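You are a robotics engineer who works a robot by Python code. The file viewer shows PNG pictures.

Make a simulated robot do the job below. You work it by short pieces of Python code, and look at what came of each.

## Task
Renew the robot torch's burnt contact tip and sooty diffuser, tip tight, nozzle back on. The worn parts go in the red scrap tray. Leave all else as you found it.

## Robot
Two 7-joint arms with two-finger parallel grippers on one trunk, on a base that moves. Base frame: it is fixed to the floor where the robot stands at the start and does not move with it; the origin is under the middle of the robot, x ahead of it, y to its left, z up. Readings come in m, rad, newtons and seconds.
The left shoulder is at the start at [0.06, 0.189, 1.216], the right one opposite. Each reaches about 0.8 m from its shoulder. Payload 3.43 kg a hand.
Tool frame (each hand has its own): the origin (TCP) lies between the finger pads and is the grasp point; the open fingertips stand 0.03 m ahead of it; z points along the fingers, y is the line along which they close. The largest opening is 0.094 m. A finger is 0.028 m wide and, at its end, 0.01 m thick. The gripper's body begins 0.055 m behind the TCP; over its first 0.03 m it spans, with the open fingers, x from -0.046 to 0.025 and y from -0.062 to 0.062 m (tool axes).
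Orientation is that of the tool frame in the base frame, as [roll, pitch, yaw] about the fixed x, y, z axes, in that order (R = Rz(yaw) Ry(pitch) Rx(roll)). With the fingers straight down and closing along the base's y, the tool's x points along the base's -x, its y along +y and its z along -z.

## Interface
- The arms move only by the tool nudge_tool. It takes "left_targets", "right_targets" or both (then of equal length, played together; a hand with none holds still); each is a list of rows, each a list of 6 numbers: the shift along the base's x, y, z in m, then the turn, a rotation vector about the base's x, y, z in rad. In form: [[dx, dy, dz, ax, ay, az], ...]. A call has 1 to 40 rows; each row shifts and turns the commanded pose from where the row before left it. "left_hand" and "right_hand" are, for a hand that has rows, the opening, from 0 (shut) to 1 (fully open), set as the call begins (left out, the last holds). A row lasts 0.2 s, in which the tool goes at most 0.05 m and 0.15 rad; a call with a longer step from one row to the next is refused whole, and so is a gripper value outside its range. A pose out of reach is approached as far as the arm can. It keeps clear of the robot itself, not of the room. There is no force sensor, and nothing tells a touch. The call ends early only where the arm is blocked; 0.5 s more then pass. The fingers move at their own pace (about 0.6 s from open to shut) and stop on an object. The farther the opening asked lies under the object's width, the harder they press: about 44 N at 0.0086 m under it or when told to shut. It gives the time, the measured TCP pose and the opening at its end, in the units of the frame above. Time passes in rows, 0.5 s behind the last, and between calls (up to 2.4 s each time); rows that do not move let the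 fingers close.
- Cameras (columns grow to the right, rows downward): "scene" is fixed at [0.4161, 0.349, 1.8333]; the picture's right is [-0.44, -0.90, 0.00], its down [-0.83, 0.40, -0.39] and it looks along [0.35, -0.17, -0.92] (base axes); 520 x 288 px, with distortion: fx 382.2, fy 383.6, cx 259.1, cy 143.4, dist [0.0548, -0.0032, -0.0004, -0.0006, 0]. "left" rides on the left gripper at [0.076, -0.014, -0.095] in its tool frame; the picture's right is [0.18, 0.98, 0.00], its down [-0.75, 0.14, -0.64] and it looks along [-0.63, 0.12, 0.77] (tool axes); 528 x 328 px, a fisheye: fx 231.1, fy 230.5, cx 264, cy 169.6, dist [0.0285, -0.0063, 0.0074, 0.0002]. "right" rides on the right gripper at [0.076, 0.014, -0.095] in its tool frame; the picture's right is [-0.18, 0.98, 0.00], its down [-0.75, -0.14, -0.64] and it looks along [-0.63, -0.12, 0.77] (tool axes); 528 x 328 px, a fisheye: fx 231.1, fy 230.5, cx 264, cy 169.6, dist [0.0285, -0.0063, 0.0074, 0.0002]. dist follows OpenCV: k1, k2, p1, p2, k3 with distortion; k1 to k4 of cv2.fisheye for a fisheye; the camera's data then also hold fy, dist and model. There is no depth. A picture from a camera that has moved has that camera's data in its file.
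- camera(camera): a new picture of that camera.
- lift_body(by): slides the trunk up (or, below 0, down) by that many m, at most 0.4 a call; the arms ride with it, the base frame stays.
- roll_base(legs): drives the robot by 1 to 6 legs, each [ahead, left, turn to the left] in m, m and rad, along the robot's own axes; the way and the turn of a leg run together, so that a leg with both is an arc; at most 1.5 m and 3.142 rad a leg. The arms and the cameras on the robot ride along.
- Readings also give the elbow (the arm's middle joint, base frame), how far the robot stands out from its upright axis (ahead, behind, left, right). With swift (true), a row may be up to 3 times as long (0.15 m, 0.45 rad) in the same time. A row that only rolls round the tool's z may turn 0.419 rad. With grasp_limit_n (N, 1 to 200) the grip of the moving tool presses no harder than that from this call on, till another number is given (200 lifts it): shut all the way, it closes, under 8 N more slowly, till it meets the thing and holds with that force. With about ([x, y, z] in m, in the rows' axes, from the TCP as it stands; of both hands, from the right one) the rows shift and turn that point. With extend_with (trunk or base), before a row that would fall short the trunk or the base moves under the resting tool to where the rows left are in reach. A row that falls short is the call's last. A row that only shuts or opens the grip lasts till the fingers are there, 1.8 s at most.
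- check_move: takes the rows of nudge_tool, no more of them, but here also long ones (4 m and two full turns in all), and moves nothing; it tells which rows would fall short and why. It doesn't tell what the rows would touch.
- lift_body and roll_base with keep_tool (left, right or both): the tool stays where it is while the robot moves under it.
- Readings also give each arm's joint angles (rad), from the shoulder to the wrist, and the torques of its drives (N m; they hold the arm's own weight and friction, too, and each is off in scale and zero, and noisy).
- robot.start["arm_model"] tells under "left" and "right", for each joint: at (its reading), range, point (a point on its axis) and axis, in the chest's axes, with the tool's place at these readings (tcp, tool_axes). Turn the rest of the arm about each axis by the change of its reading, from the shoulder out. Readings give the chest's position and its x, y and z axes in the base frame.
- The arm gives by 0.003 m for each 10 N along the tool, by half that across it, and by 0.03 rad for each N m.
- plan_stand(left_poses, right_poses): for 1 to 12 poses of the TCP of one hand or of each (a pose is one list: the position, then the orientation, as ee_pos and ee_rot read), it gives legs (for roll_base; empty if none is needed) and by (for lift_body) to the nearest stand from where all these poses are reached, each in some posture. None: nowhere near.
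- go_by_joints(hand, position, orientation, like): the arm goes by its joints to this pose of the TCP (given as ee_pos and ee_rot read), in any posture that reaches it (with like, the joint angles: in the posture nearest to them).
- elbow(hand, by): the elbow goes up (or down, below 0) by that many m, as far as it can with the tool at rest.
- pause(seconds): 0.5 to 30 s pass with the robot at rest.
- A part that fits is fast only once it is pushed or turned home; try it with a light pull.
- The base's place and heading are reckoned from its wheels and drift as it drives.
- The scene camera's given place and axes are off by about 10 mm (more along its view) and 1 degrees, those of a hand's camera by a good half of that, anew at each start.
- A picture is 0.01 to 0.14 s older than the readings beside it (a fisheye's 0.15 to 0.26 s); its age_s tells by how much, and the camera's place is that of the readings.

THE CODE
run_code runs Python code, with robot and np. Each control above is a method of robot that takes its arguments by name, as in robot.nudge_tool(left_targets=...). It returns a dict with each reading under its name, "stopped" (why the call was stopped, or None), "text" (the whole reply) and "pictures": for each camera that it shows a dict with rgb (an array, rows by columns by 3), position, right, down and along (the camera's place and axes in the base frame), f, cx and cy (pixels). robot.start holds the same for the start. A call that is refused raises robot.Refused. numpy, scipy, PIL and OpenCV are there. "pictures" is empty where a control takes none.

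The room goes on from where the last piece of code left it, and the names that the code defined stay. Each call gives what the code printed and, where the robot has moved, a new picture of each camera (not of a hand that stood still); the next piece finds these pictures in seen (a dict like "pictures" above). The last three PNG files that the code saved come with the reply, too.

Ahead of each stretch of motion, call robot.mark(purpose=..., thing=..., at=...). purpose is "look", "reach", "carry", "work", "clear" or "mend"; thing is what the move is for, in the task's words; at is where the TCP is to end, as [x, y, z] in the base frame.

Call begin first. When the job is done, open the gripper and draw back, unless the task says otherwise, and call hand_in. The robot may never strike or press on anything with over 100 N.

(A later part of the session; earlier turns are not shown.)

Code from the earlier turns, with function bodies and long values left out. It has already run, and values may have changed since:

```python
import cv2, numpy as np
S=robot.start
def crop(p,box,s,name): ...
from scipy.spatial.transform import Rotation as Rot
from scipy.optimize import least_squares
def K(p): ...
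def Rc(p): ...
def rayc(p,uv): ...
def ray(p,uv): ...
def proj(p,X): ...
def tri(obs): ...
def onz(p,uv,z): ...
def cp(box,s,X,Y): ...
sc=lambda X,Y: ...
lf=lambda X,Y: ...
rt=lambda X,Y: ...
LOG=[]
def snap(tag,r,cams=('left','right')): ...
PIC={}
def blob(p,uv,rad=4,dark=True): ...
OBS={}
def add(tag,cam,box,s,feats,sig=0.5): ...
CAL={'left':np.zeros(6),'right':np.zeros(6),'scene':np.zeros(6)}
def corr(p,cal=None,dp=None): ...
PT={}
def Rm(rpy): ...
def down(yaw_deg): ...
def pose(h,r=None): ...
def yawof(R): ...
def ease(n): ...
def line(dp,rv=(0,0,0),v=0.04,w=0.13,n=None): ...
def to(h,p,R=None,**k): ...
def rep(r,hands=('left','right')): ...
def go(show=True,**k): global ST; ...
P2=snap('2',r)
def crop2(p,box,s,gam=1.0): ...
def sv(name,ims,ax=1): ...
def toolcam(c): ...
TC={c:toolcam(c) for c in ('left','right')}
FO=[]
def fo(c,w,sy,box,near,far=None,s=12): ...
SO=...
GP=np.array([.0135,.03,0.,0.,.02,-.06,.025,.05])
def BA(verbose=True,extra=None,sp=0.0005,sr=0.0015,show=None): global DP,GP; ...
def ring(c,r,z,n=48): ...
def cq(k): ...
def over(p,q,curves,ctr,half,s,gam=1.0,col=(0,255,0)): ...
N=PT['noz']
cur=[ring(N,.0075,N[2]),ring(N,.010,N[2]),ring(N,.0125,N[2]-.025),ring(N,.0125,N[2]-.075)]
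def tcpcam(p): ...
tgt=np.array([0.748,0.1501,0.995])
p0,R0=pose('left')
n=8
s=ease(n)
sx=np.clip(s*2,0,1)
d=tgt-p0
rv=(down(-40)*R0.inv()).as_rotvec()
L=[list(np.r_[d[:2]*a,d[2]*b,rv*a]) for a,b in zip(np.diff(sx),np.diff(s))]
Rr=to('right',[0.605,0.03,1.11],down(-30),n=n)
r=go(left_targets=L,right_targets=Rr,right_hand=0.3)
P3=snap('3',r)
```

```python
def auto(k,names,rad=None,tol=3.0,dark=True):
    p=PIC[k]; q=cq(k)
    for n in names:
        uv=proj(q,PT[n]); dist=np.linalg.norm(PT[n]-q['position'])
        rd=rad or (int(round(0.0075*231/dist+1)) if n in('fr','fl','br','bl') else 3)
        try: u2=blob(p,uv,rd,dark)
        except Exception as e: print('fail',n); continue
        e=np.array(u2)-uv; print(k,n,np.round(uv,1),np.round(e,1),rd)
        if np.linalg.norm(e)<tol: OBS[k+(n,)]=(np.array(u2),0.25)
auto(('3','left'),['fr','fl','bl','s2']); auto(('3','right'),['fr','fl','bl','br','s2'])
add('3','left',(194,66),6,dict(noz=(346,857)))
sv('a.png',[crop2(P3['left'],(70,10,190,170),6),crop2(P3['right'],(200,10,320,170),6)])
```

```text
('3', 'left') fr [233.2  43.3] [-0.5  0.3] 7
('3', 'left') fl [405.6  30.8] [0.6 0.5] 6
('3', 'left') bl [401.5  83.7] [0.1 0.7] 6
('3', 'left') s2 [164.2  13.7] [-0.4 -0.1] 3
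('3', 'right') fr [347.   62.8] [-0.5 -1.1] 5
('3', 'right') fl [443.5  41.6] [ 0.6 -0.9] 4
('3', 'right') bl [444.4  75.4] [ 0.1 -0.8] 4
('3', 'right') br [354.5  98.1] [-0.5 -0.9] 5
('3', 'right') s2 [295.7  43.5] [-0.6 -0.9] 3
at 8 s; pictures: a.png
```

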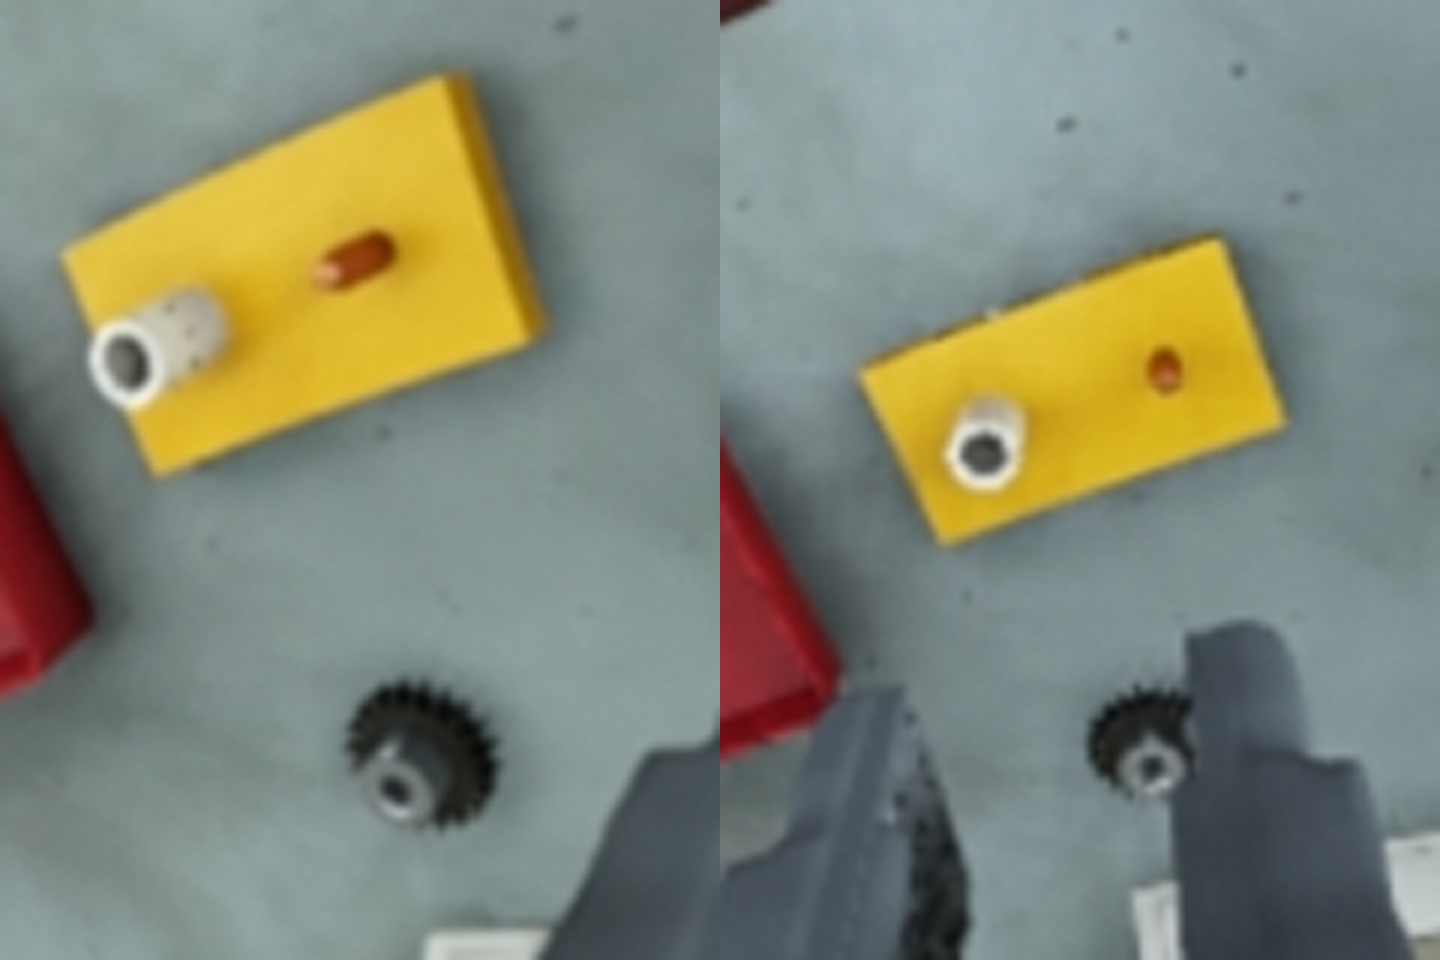

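```python
add('3','left',(70,10),6,dict(diff=(126,363),tip=(324,276),y_fr=(60,256),y_fl=(444,73),y_bl=(527,345),y_br=(159,478),gear=(395,788),card_br=(425,932),s5=(384,433,3),s6=(211,544,3)))
add('3','right',(200-120,10),6,dict(diff=(984,454),tip=(1166,380),y_fr=(859,376),y_fl=(1222,237),y_bl=(1288,422),y_br=(944,548),gear=(1153,767),card_br=(1131,890),s6=(968,596,3),s7=(1066,125,3),s8=(1238,70,3)))
add('0','left',(50,60),6,dict(s7=(700,260,3),s8=(936,287,3)))
add('0','right',(190,120),8,dict(s7=(1016,222,3)))
add('0','scene',(185,115),6,dict(s2=(743,472,3)))
fo('right',.0276,-1,(80,10),(905,687),None,6);fo('right',.0276,1,(80,10),(1185,635),None,6)
BA()
N=PT['noz']; pl,Rl=tcpcam(P3['left']); print('noz in tool',Rl.inv().apply(N-pl), DP[('3','left')])
```

```text
cost 182.194283627951 n 312 128
L [ 0.0027 -0.0023  0.0005 -0.0082  0.001  -0.0012] [0.0003 0.0009 0.0011 0.0027 0.0017 0.0014]
R [ 0.004  -0.0001 -0.0063 -0.0029 -0.0007  0.0073] [0.0003 0.0009 0.0012 0.0024 0.0016 0.0015]
S [-0.0056 -0.0042  0.0086  0.0069  0.0071  0.0006] base [ 0.0038  0.0072 -0.0003  0.0004 -0.0005 -0.0045]
G [ 0.0135  0.03    0.0003  0.0011  0.0256 -0.0654  0.0214  0.0391]
bl [0.8423 0.3123 0.8155] [1.4 0.9 1.8]
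br [0.77   0.1153 0.8153] [1.4 0.8 2.1]
card_bl [0.9671 0.2708 0.8092] [3.1 1.2 4.2]
card_br [ 0.7799 -0.1066  0.8042] [1.6 2.1 2.8]
diff [ 0.6185 -0.0223  0.8365] [1.1 1.1 1.8]
fl [0.7753 0.3374 0.8146] [1.2 0.8 1.8]
fr [0.7035 0.1397 0.8123] [1.1 0.8 1.7]
gear [ 0.7365 -0.0594  0.8211] [1.3 1.4 2.1]
noz [0.7466 0.1511 1.0231] [1.1 0.8 1.5]
s2 [0.6243 0.0876 0.7994] [1.1 0.8 1.7]
s6 [ 0.6582 -0.072   0.7982] [1.2 1.3 2. ]
s7 [0.5669 0.0524 0.8002] [1.1 0.9 1.9]
s8 [0.6124 0.1225 0.7031] [2.5 2.5 6.7]
tip [0.6367 0.0288 0.8331] [1.1 1.1 2.1]
y_bl [0.6746 0.0448 0.8129] [1.1 1.  2. ]
y_br [ 0.6373 -0.0605  0.8103] [1.2 1.3 2. ]
y_fl [0.6178 0.0655 0.8107] [1.1 0.9 1.9]
y_fr [ 0.5803 -0.0396  0.8107] [1.1 1.2 2. ]
{'left': [[0.1, 0.4], [-0.1, 0.6], [0.3, 0.5], [-0.7, 0.1], [0.2, 0.2], [-0.8, 0.8], [0.3, -0.2], [-0.7, -0.6], [-0.1, -0.2], [0.0, -0.1], [-0.0, 0.0], [-0.1, -0.0]], 'right': [[-0.1, 0.3], [0.2, 0.1], [-0.2, -0.2], [-0.6, -1.4], [0.6, -0.6], [0.1, -0.2], [-0.0, 0.2], [-0.0, 0.3], [0.0, 0.1], [-0.2, -0.3]], ('0', 'left'): {'y_fr': [-0.8, -0.1], 's8': [-1.2, -0.9]}, ('3', 'right'): {'s8': [13.0, -0.0]}}
noz in tool [ 0.0022 -0.0029 -0.0287] [-0.0002  0.0001 -0.0005  0.0006 -0.0003  0.0009]
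at 8 s; pictures: none, as the robot has not moved
```

```python
for k in [k for k in OBS if k[2]=='s8']: del OBS[k]
BA(False); N=PT['noz']; print(N)
robot.mark(purpose='reach',thing='nozzle',at=[N[0],N[1],0.994])
r=go(left_targets=[[-0.003,0,0,0,0,0],[0]*6,[0]*6],left_hand=0.0,grasp_limit_n=45)
P4=snap('4',r)
print(tcpcam(P4['left'])[0])
cur=[ring(N,.0078,N[2]),ring(N,.0103,N[2]),ring(N,.013,N[2]-.025),ring(N,.013,N[2]-.079)]
sv('a.png',[over(P4['left'],cq(('4','left')),cur,N-[0,0,.035],(60,90),6),over(P4['right'],cq(('4','right')),cur,N-[0,0,.035],(60,90),6)])
```

```text
[0.7466 0.151  1.023 ]
left [0.7463 0.149  0.9939] yaw -39.7 z [ 0.0033 -0.0007 -1.    ] w 0.0253 
  q [-0.264, 0.604, 0.339, 1.644, -0.003, 0.552, -0.084] 
  tq [0.95, -11.83, -6.89, -1.51, -0.19, 0.7, -0.01]
t 8.8 stopped None chest [0.2884, 0.2259, 1.216]
[0.746  0.15   0.9942]
box (np.int64(201), np.int64(72)) s 6
box (np.int64(353), np.int64(35)) s 6
at 9 s; pictures: scene, left, a.png
```

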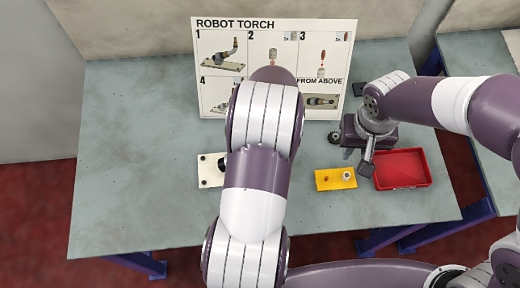

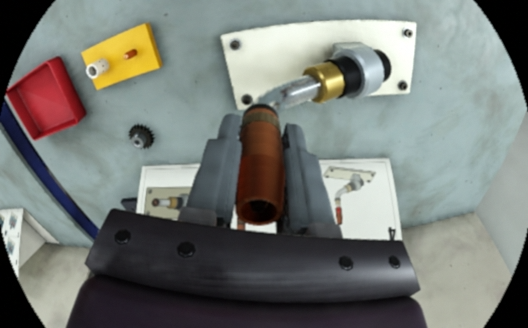

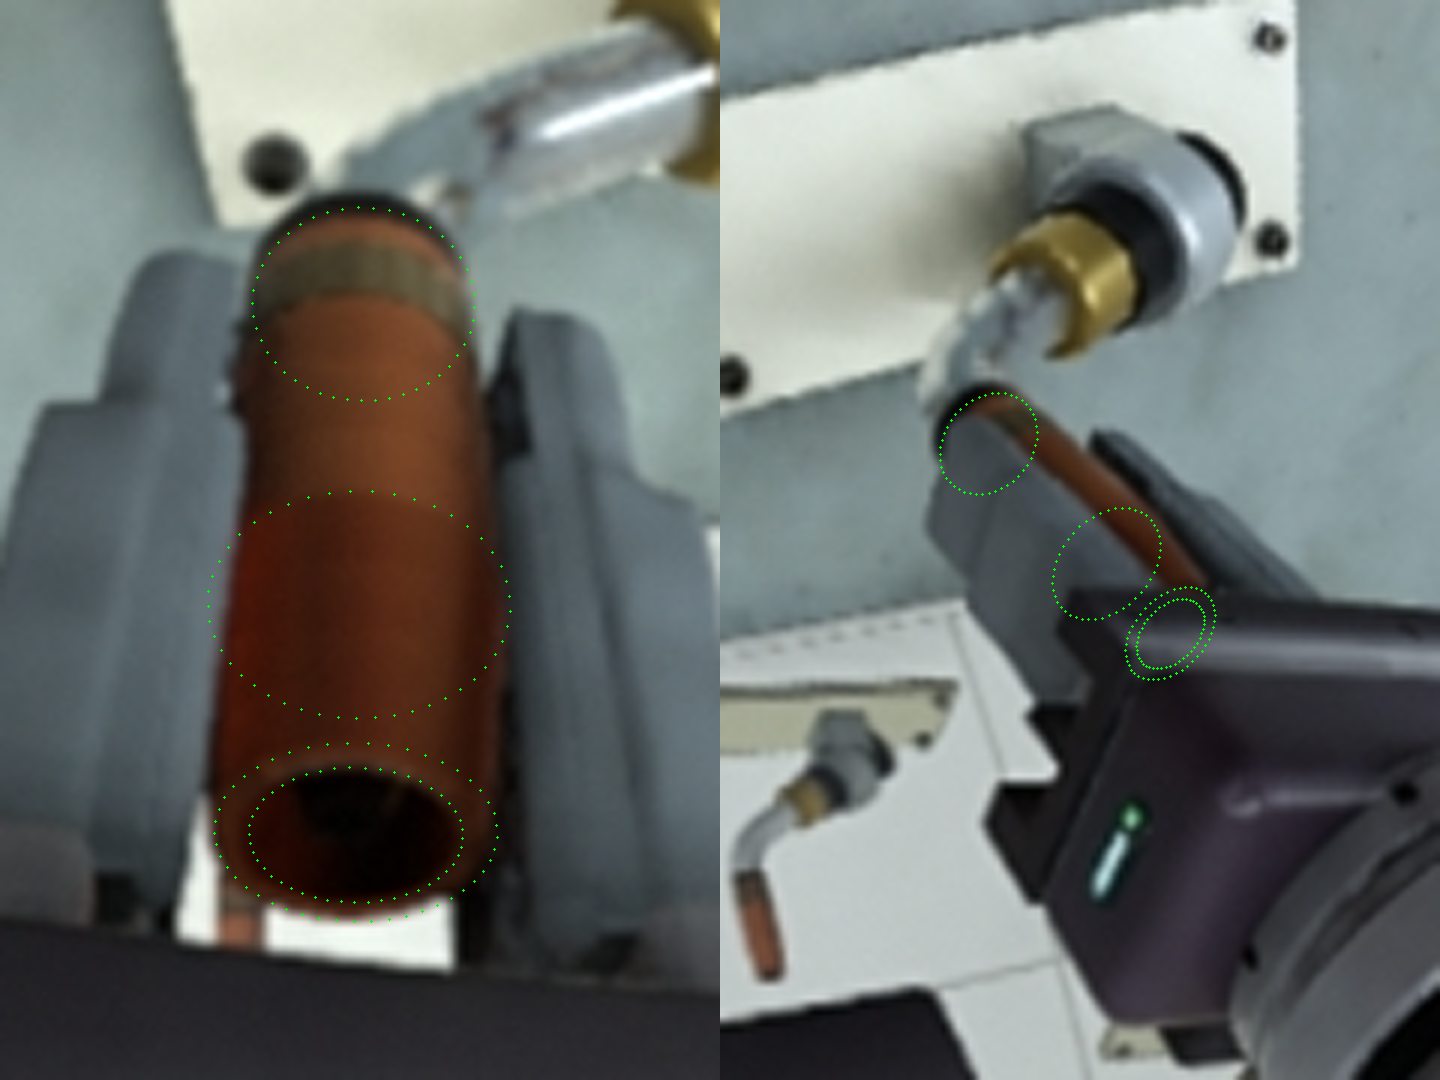

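```python
AM=S['arm_model']
def fk(h,q,r):
    m=AM[h]; R=np.eye(3); t=np.zeros(3); pts=[];axs=[]
    for i in range(7):
        a=R@np.array(m['axis'][i]); a/=np.linalg.norm(a); p=R@np.array(m['point'][i])+t
        pts.append(p);axs.append(a)
        D=Rot.from_rotvec(a*(q[i]-m['at'][i])).as_matrix(); R=D@R; t=D@(t-p)+p
    tcp=R@np.array(m['tcp'])+t
    C=np.array(r['chest axes']).T; c=np.array(r['chest position'])
    J=np.array([np.r_[C@np.cross(a,tcp-p),C@a] for a,p in zip(axs,pts)]).T
    return c+C@tcp,J
def wrench(h,r,r0):
    # wrench that the tool exerts, relative to reading r0
    _,J=fk(h,r[h+'_joint angles'],r); d=np.array(r[h+'_joint torques'])-np.array(r0[h+'_joint torques'])
    W=1/np.array([.4,.5,.4,.3,.06,.06,.04])
    A=np.r_[J.T*W[:,None],np.diag([1/50]*3+[1/1.]*3)]
    return np.linalg.lstsq(A,np.r_[d*W,np.zeros(6)],rcond=None)[0]
RL3=LOG[-2][1]; RL4=LOG[-1][1]
print(wrench('left',RL4,RL3),fk('left',RL4['left_joint angles'],RL4)[0],fk('left',RL3['left_joint angles'],RL3)[0])
robot.mark(purpose='work',thing='nozzle',at=[0.746,0.150,1.0])
r=go(left_targets=[[0,0,.003,0,0,0]]*2)
print(wrench('left',r,RL3),fk('left',r['left_joint angles'],r)[0])
P5=snap('5',r); print(tcpcam(P5['left'])[0])
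sv('a.png',[crop2(P4['left'],(220,80,300,160),9),crop2(P5['left'],(220,80,300,160),9)])
sv('b.png',[crop2(P4['right'],(365,80,445,160),9),crop2(P5['right'],(365,80,445,160),9)])
```

```text
[-0.5909  3.8311  0.4314  0.0187  0.0738  0.0202] [0.7452 0.1493 0.9951] [0.7484 0.1504 0.9952]
left [0.7468 0.1497 0.9951] yaw -39.7 z [ 0.0027 -0.0015 -1.    ] w 0.0253 
  q [-0.264, 0.597, 0.34, 1.651, 0.0, 0.55, -0.086] 
  tq [1.05, -16.58, -9.69, -2.55, -0.28, 1.16, 0.02]
t 9.5 stopped None chest [0.2908, 0.225, 1.2146]
[-3.0856  5.8217 12.7887  0.0533 -0.1803  0.0494] [0.7461 0.149  0.9944]
[0.7468 0.1494 0.9955]
at 10 s; pictures: scene, a.png, b.png
```

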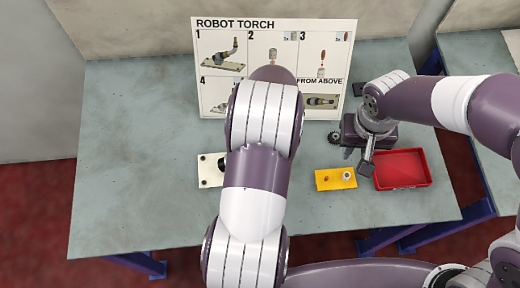

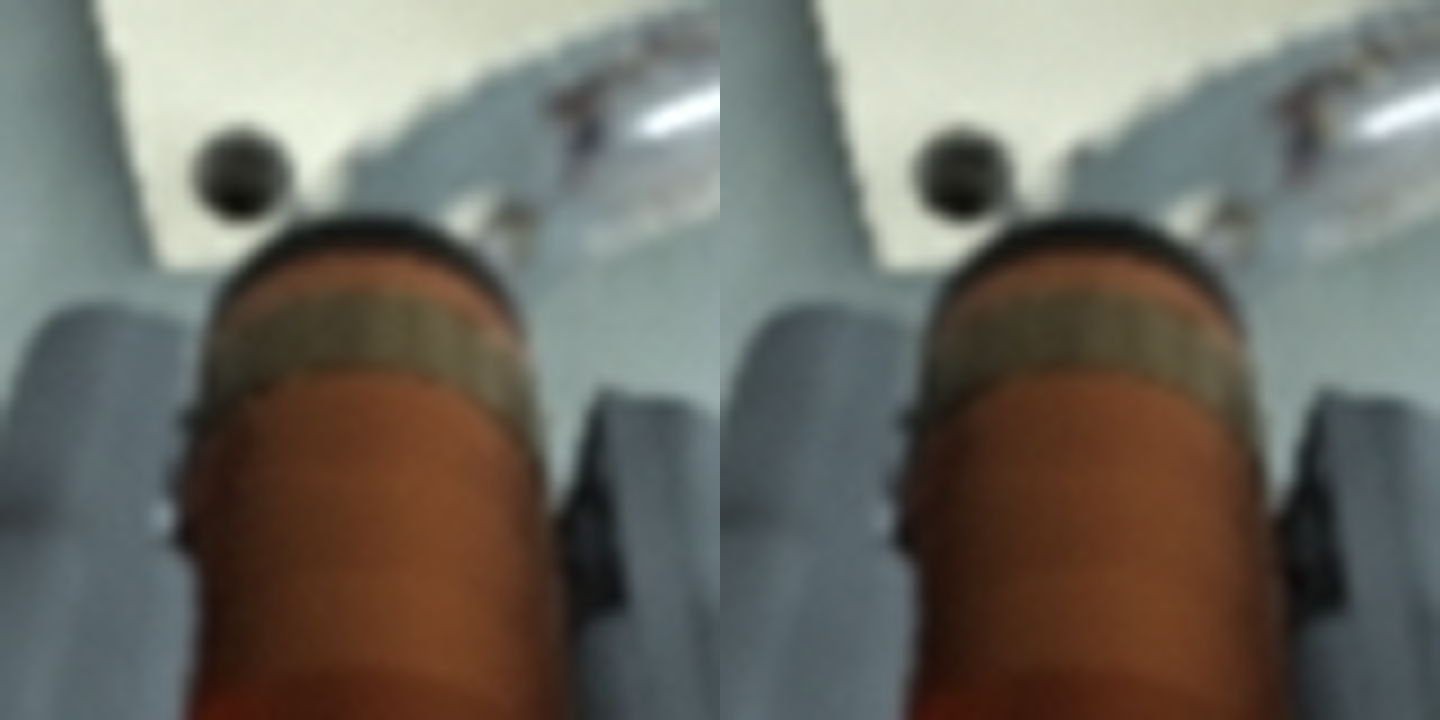

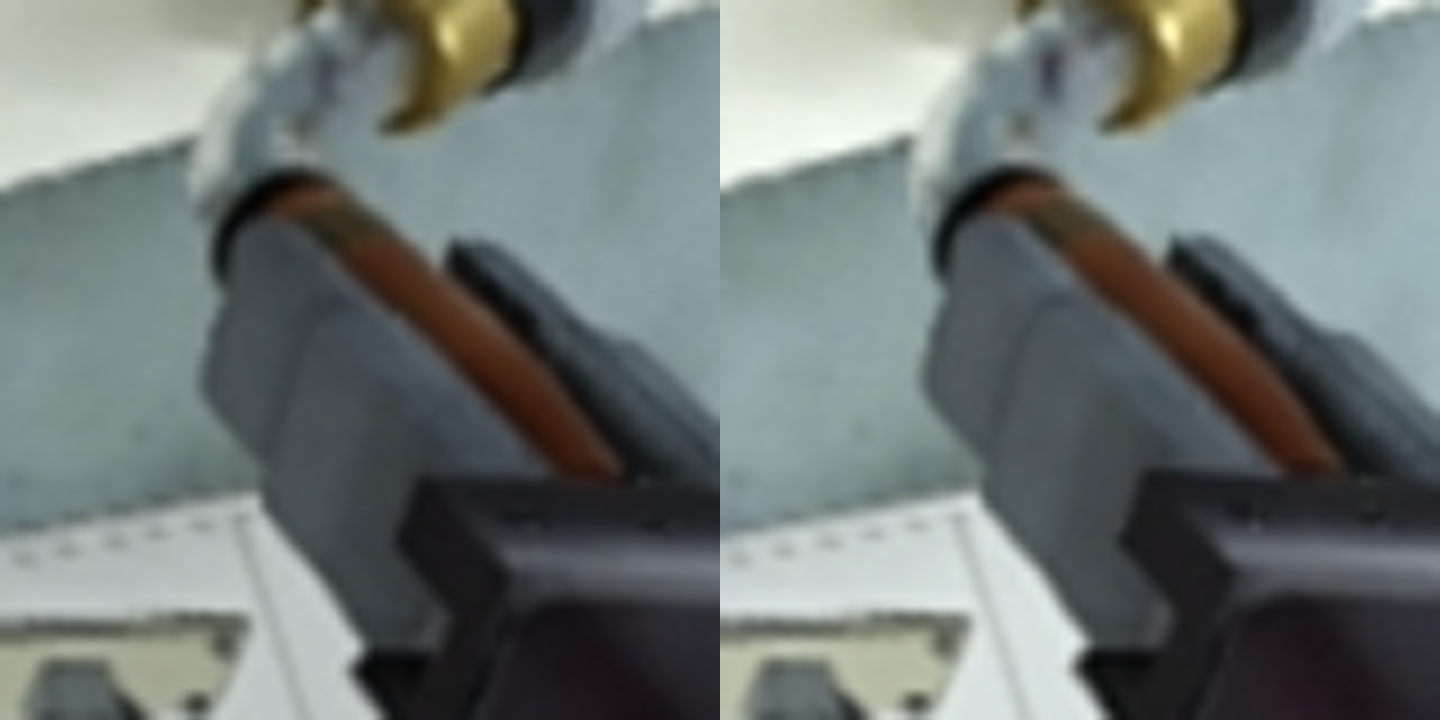

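```python
r=go(left_targets=[[-0.0005,-0.0005,.0025,0,0,0]]*2)
print(wrench('left',r,RL3))
P6=snap('6',r); print(tcpcam(P6['left'])[0])
sv('a.png',[crop2(P4['left'],(220,80,300,160),9),crop2(P6['left'],(220,80,300,160),9)])
sv('b.png',[crop2(P4['right'],(365,80,445,160),9),crop2(P6['right'],(365,80,445,160),9)])
```

```text
left [0.7468 0.1485 1.0033] yaw -39.7 z [ 0.004   0.0001 -1.    ] w 0.0256 
  q [-0.265, 0.581, 0.333, 1.656, -0.007, 0.565, -0.079] 
  tq [-0.07, -12.93, -7.88, -2.0, 0.08, 1.17, 0.01]
t 10.4 stopped None chest [0.2907, 0.225, 1.2175]
[-1.2409  1.2074  4.3993  0.4289  0.6034  0.0427]
[0.7465 0.1499 1.0033]
at 10 s; pictures: scene, left, a.png, b.png
```

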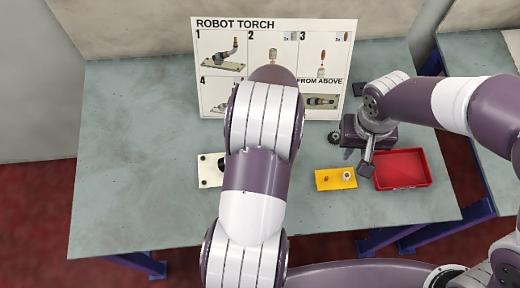

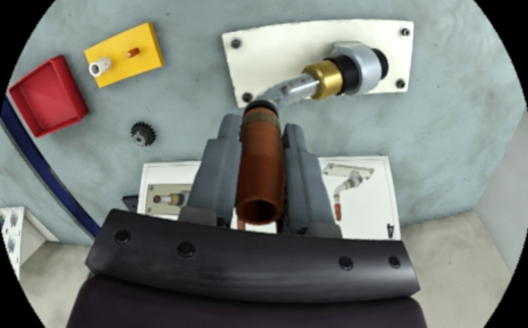

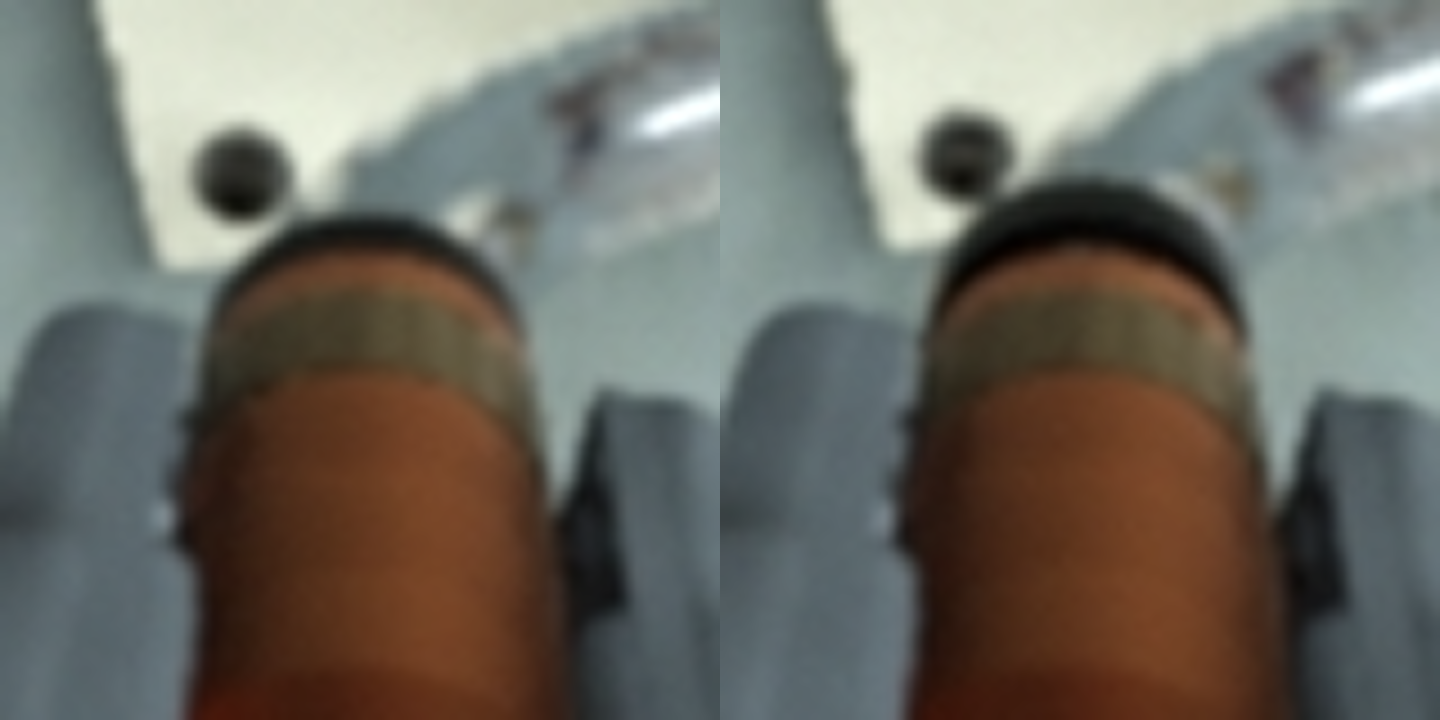

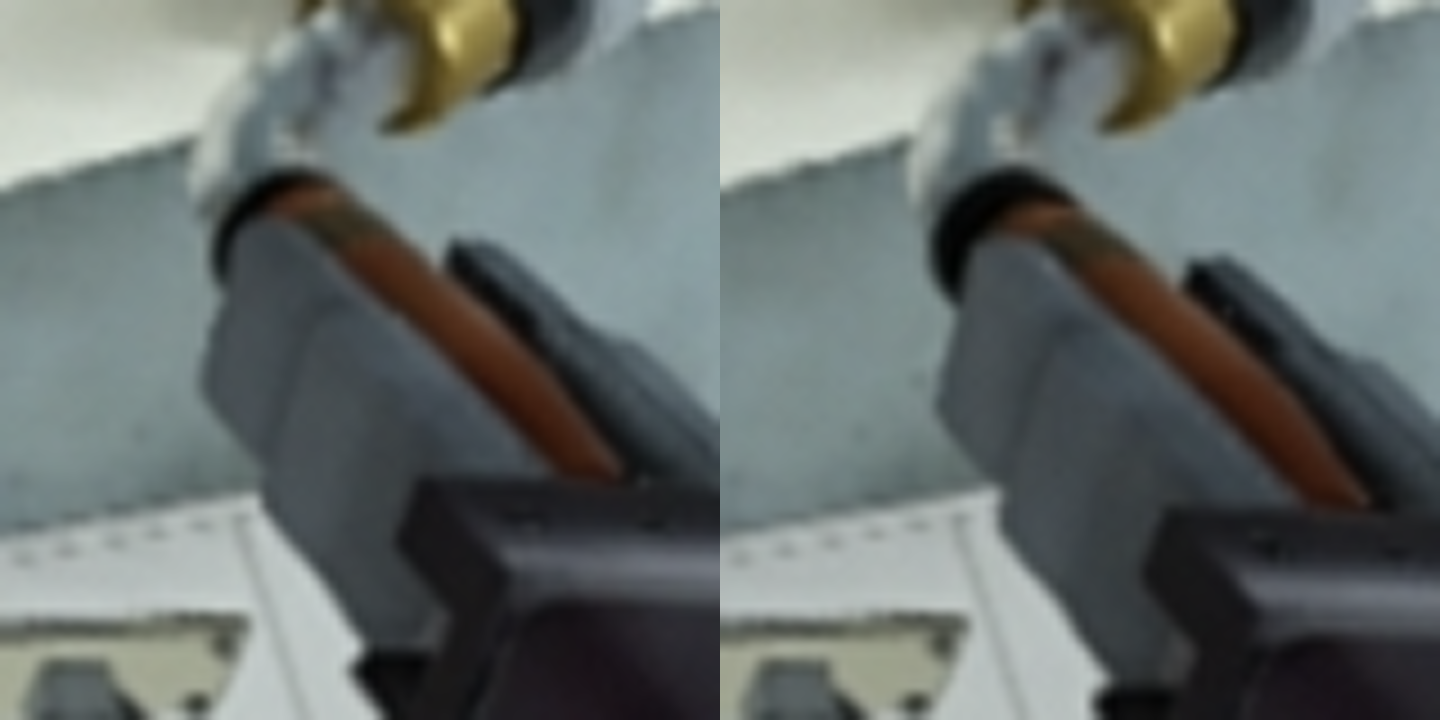

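```python
robot.mark(purpose='work',thing='nozzle',at=[0.7463,0.1497,1.092])
r=go(left_targets=line([0,0,0.088],v=0.016))
print(wrench('left',r,RL3))
P7=snap('7',r); print(tcpcam(P7['left'])[0]); RL7=r
sv('a.png',[crop2(P7['left'],(220,60,300,160),9),crop2(P7['right'],(365,70,465,170),9)])
```

```text
left [0.7446 0.1518 1.0938] yaw -39.7 z [ 0.0001  0.0033 -1.    ] w 0.0256 
  q [-0.264, 0.428, 0.243, 1.674, -0.005, 0.798, -0.082] 
  tq [0.06, -11.56, -8.13, -3.94, 0.12, 0.11, -0.05]
t 12.7 stopped None chest [0.2887, 0.2261, 1.2152]
[ 6.335  -3.5307  0.0153  0.6763  1.3591 -0.0129]
[0.7437 0.1512 1.0937]
at 13 s; pictures: scene, left, a.png
```

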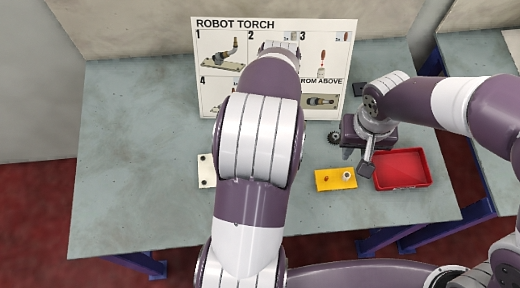

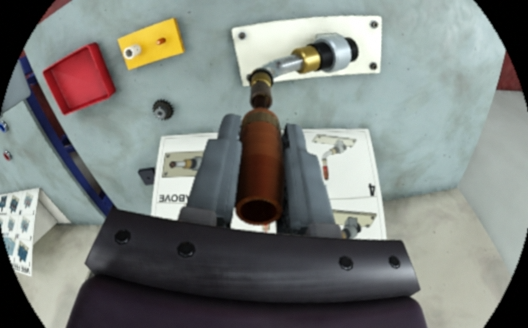

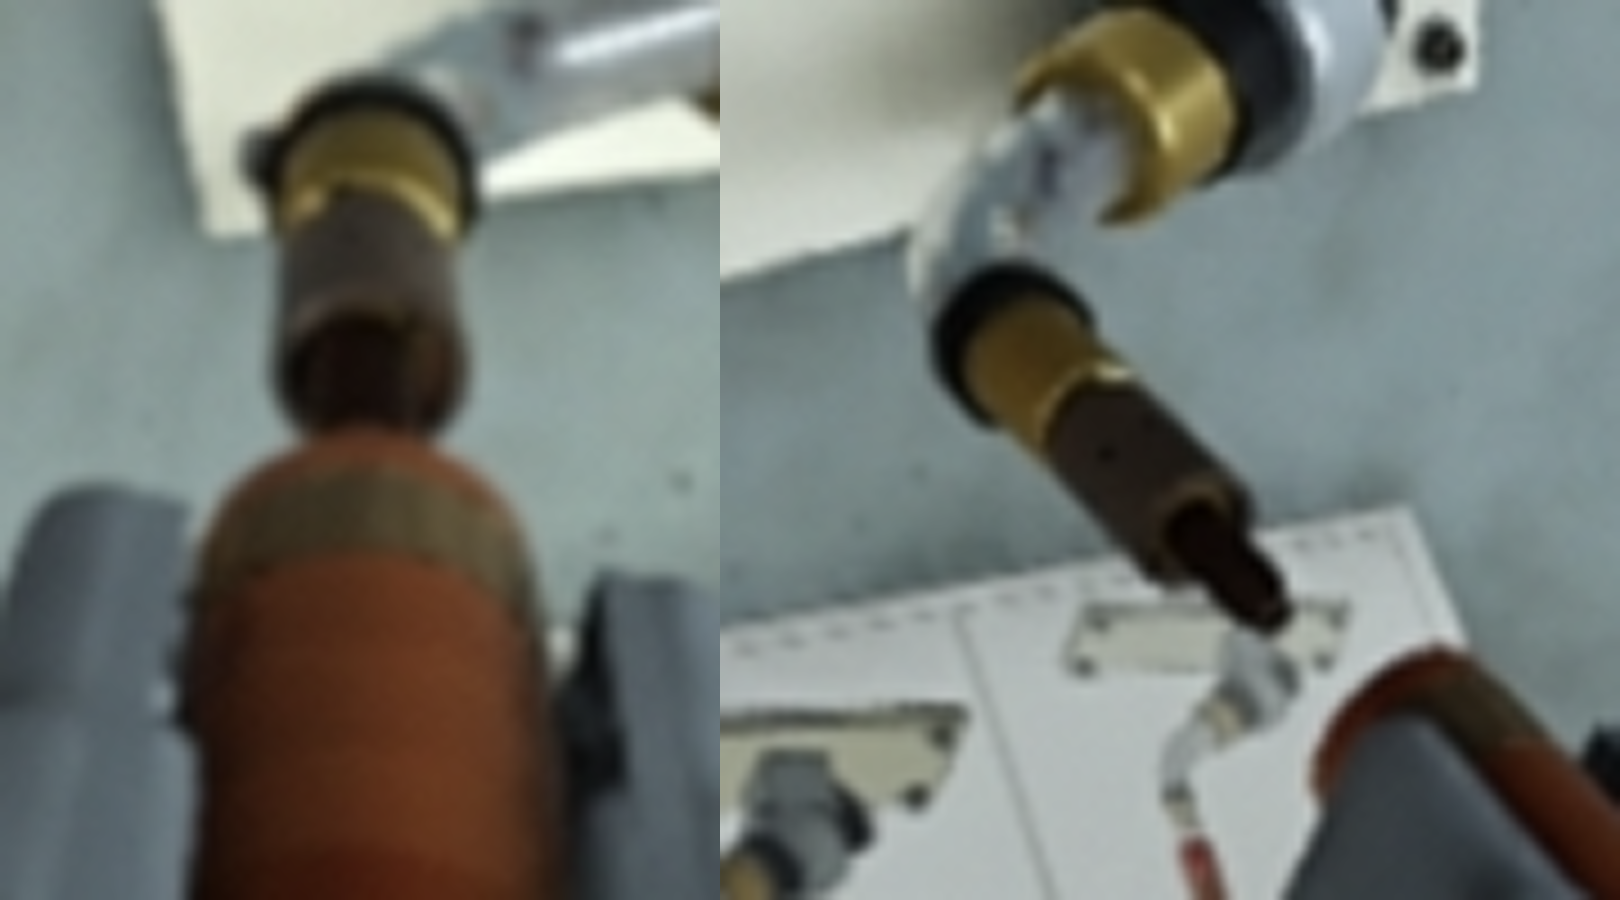

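```python
def virt(c,p,R):
    q=corr(TC[c]); q=dict(q); M=R.as_matrix(); Rq=M@Rc(q); q['position']=p+M@q['position']; q['right'],q['down'],q['along']=Rq.T; return q
T=np.array([0.7466,0.1505,1.0])
for yaw,tilt,p in [(-40,0,(0.81,0.335,1.0)),(-40,20,(0.80,0.32,1.01)),(-50,0,(0.78,0.34,1.01)),(-50,25,(0.78,0.315,1.01)),(-60,25,(0.77,0.32,1.01)),(-60,35,(0.77,0.30,1.01))]:
    R=Rot.from_euler('x',-np.radians(tilt))*down(yaw); p=np.array(p); q=virt('left',p,R); d=q['position']-T
    rows=to('left',p,R)
    print(yaw,tilt,R.as_matrix()[:,2],proj(q,T),'dist',np.linalg.norm(d).round(3),'el',np.degrees(np.arcsin(d[2]/np.linalg.norm(d))).round(),'az',np.degrees(np.arctan2(d[1],d[0])).round(),robot.check_move(left_targets=rows)['text'])
```

```text
-40 0 [ 0.  0. -1.] [ 43.9221 199.0462] dist 0.244 el 22.0 az 91.0 every row is in reach
-40 20 [ 0.     -0.342  -0.9397] [ 98.2341 148.0186] dist 0.255 el 19.0 az 93.0 every row is in reach
-50 0 [ 0.  0. -1.] [ 96.1297 232.9942] dist 0.264 el 23.0 az 96.0 every row is in reach
-50 25 [ 0.     -0.4226 -0.9063] [136.7877 168.4136] dist 0.263 el 16.0 az 96.0 every row is in reach
-60 25 [ 0.     -0.4226 -0.9063] [160.3641 188.6314] dist 0.275 el 14.0 az 96.0 every row is in reach
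-60 35 [ 0.     -0.5736 -0.8192] [175.192  164.4427] dist 0.26 el 11.0 az 96.0 every row is in reach
at 13 s; pictures: scene
```

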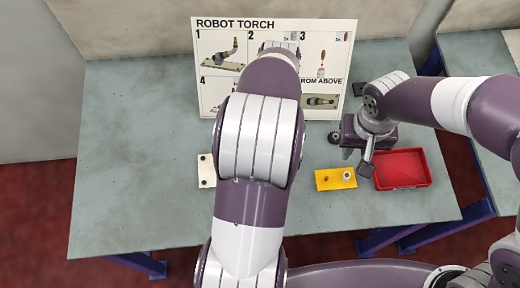

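```python
Rpark=Rot.from_euler('x',-np.radians(20))*down(-40); ppark=np.array([0.80,0.32,1.01])
n=19
pl,Rl=pose('left'); pr,Rr_=pose('right')
rvl=(Rpark*Rl.inv()).as_rotvec()
sl=np.r_[ease(7),np.ones(n-7)]; slz=sl**1.6
L=[list(np.r_[(ppark-pl)[:2]*a,(ppark-pl)[2]*b,rvl*a]) for a,b in zip(np.diff(sl),np.diff(slz))]
tgt=np.array([0.7466,0.1505,1.075]); rvr=(down(-148)*Rr_.inv()).as_rotvec()
sp_=np.r_[np.zeros(3),ease(n-3)]; sr_=ease(n)
RR=[list(np.r_[(tgt-pr)*a,rvr*b]) for a,b in zip(np.diff(sp_),np.diff(sr_))]
for i in range(0,n+1,2):
    a=pl+np.array(L[:i]).reshape(-1,6).sum(0)[:3]; b=pr+(tgt-pr)*sp_[i]; c=virt('right',b,Rot.from_rotvec(rvr*sr_[i])*Rr_)['position']
    print(i,a,b,np.linalg.norm((a-c)[:2]).round(3))
print(robot.check_move(left_targets=L,right_targets=RR)['text'])
```

```text
0 [0.7446 0.1518 1.0938] [0.603  0.0327 1.1092] 0.21
2 [0.758  0.1925 1.0851] [0.603  0.0327 1.1092] 0.227
4 [0.7772 0.2509 1.0579] [0.6083 0.037  1.1079] 0.25
6 [0.7945 0.3033 1.0229] [0.6231 0.0492 1.1044] 0.259
8 [0.8  0.32 1.01] [0.6421 0.0648 1.0999] 0.234
10 [0.8  0.32 1.01] [0.6636 0.0824 1.0948] 0.196
12 [0.8  0.32 1.01] [0.686  0.1008 1.0894] 0.166
14 [0.8  0.32 1.01] [0.7075 0.1184 1.0843] 0.149
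16 [0.8  0.32 1.01] [0.7265 0.134  1.0798] 0.143
18 [0.8  0.32 1.01] [0.7413 0.1462 1.0763] 0.144
every row is in reach
at 13 s; pictures: scene
```

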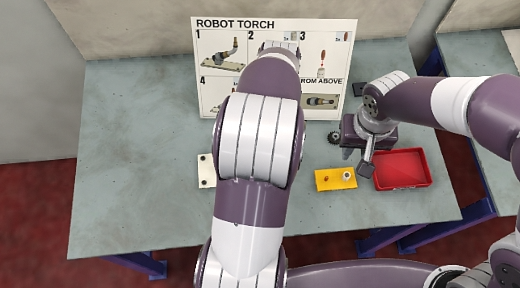

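```python
robot.mark(purpose='reach',thing='burnt contact tip',at=list(tgt))
r=go(left_targets=L,right_targets=RR)
print(r['text'].split('\n')[13:16])
P8=snap('8',r); print(tcpcam(P8['right'])[0]); RR8=r
auto(('7','left'),['fr','fl','bl','s2']);auto(('7','right'),['fr','fl','bl','br','s2','s7'])
auto(('8','left'),['fr','fl','bl','br']);auto(('8','right'),['fr','fl','bl','br','s2','s7'])
cur=[ring(N,.003,1.021,16),ring(N,.009,1.0),ring(N,.009,.97),ring(N,.013,.944)]
sv('a.png',[over(P8['left'],cq(('8','left')),cur,T,(40,50),9,.8),over(P8['right'],cq(('8','right')),cur,T,(40,50),9,.8)])
```

```text
left [0.7998 0.3191 1.009 ] yaw -38.3 z [ 0.0012 -0.3426 -0.9395] w 0.0256 
  q [0.354, 0.492, 0.457, 1.669, 0.63, 0.621, -1.244] 
  tq [-0.2, -11.87, -7.86, -2.82, 0.31, 0.35, -0.05]
right [0.7479 0.1491 1.0761] yaw -147.9 z [-0.0056 -0.0042 -1.    ] w 0.0276 
  q [-0.595, 0.763, 0.014, 1.45, -0.003, 0.918, 2.836] 
  tq [0.74, -16.15, -9.46, -4.92, -0.03, -0.06, -0.05]
t 17.5 stopped None chest [0.2897, 0.2271, 1.2157]
["left joints allow a turn about the tool's z of: [1.745, -4.189]", "right joints allow a turn about the tool's z of: [0.175, -5.76]", 'trunk travel left (down, up): [-0.788, 0.202]']
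[0.7467 0.1471 1.0751]
('7', 'left') fr [242.4  36.5] [-0.9 -1. ] 6
('7', 'left') fl [374.3  25.2] [-0.7 -1. ] 5
('7', 'left') bl [373.4  66.6] [-0.6 -0.9] 5
('7', 'left') s2 [189.5  13. ] [-0.7 -1.1] 3
('7', 'right') fr [347.3  63.2] [-0.9 -1. ] 5
('7', 'right') fl [444.2  42.1] [-0.3 -1. ] 4
('7', 'right') bl [444.8  75.9] [-0.5 -1. ] 4
('7', 'right') br [354.7  98.6] [-0.9 -0.9] 5
('7', 'right') s2 [296.1  43.7] [-1.  -0.8] 3
('7', 'right') s7 [258.3  31.6] [-1.  -0.8] 3
('8', 'left') fr [169.7  42.6] [-2.2  0.2] 6
('8', 'left') fl [317.3  22.6] [-1.5 -0.6] 7
('8', 'left') bl [320.6  78.7] [-0.8 -1.1] 7
('8', 'left') br [184.6  83.7] [-5.7 -3.8] 5
('8', 'right') fr [255.3  83.2] [-0.  -4.9] 6
('8', 'right') fl [148.7   7.7] [3.  1.3] 5
('8', 'right') bl [174.8 -32.1] [  1.  -12.7] 5
('8', 'right') br [285.8  51.7] [2.3 1. ] 6
('8', 'right') s2 [267.2 128. ] [1.8 0.8] 3
('8', 'right') s7 [272.8 156.4] [7.1 0.3] 3
box (np.int64(59), np.int64(99)) s 9
box (np.int64(215), np.int64(57)) s 9
at 18 s; pictures: scene, right, left, a.png
```

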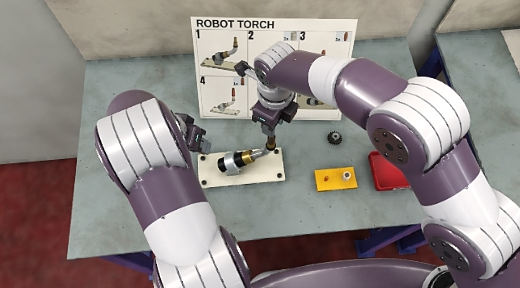

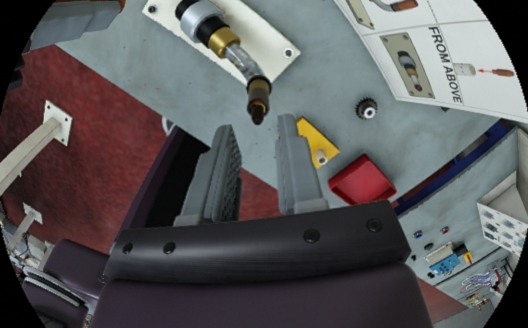

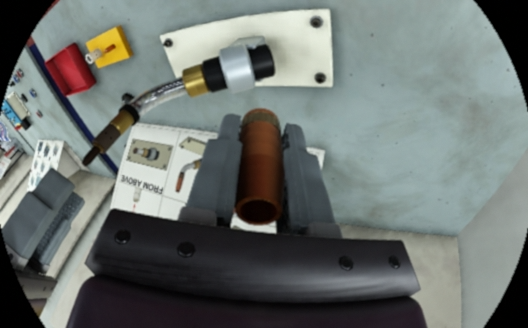

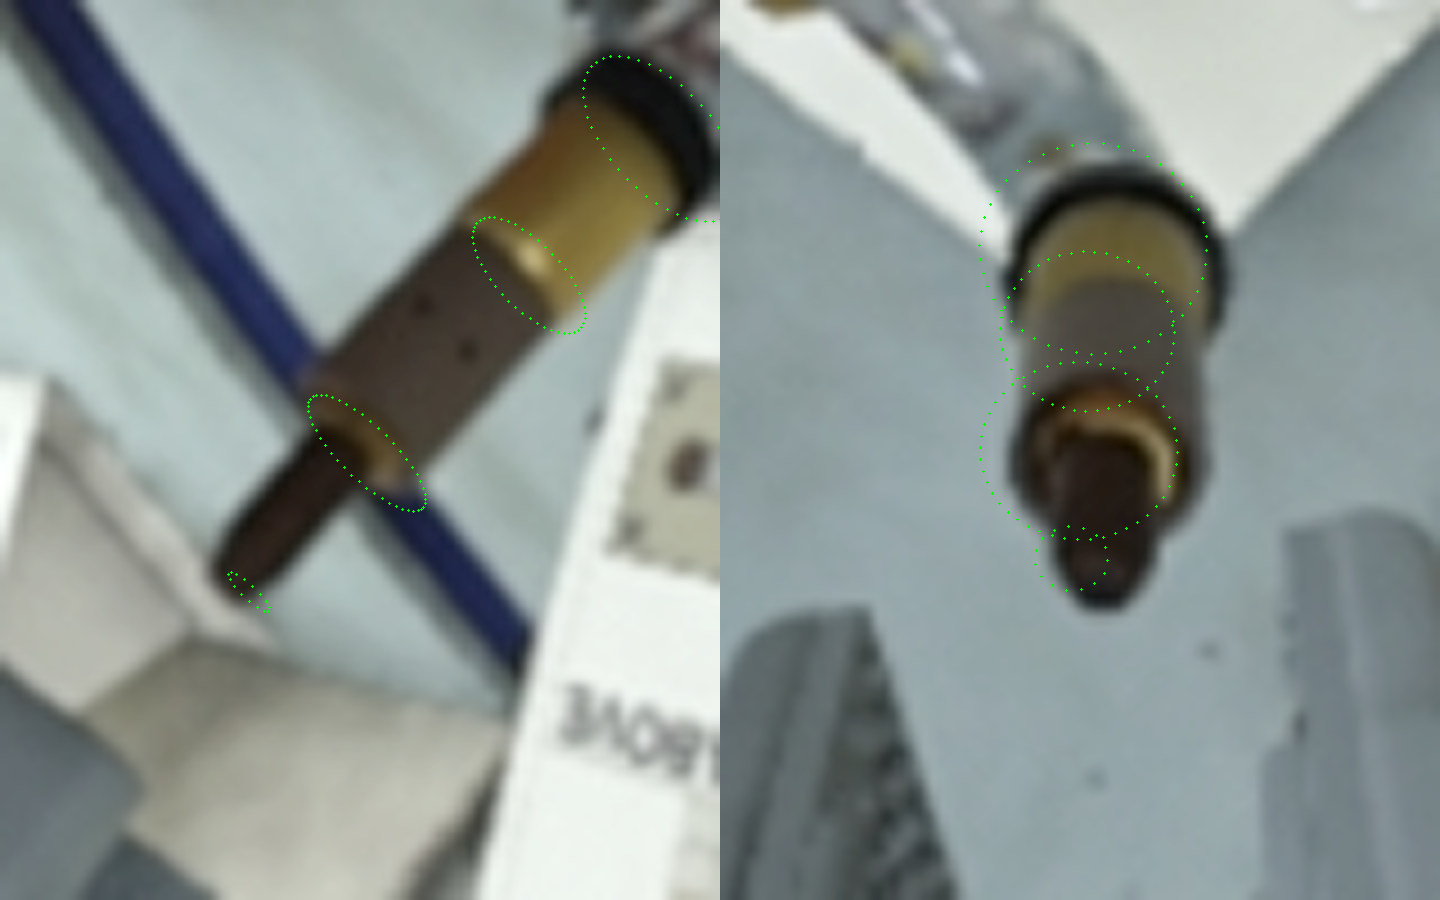

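```python
sv('a.png',[crop2(P8['right'],(140,0,420,180),5,.9)])
sv('b.png',[crop2(P8['left'],(70,0,340,180),5,.9)])
```

```text
at 18 s; pictures: a.png, b.png
```

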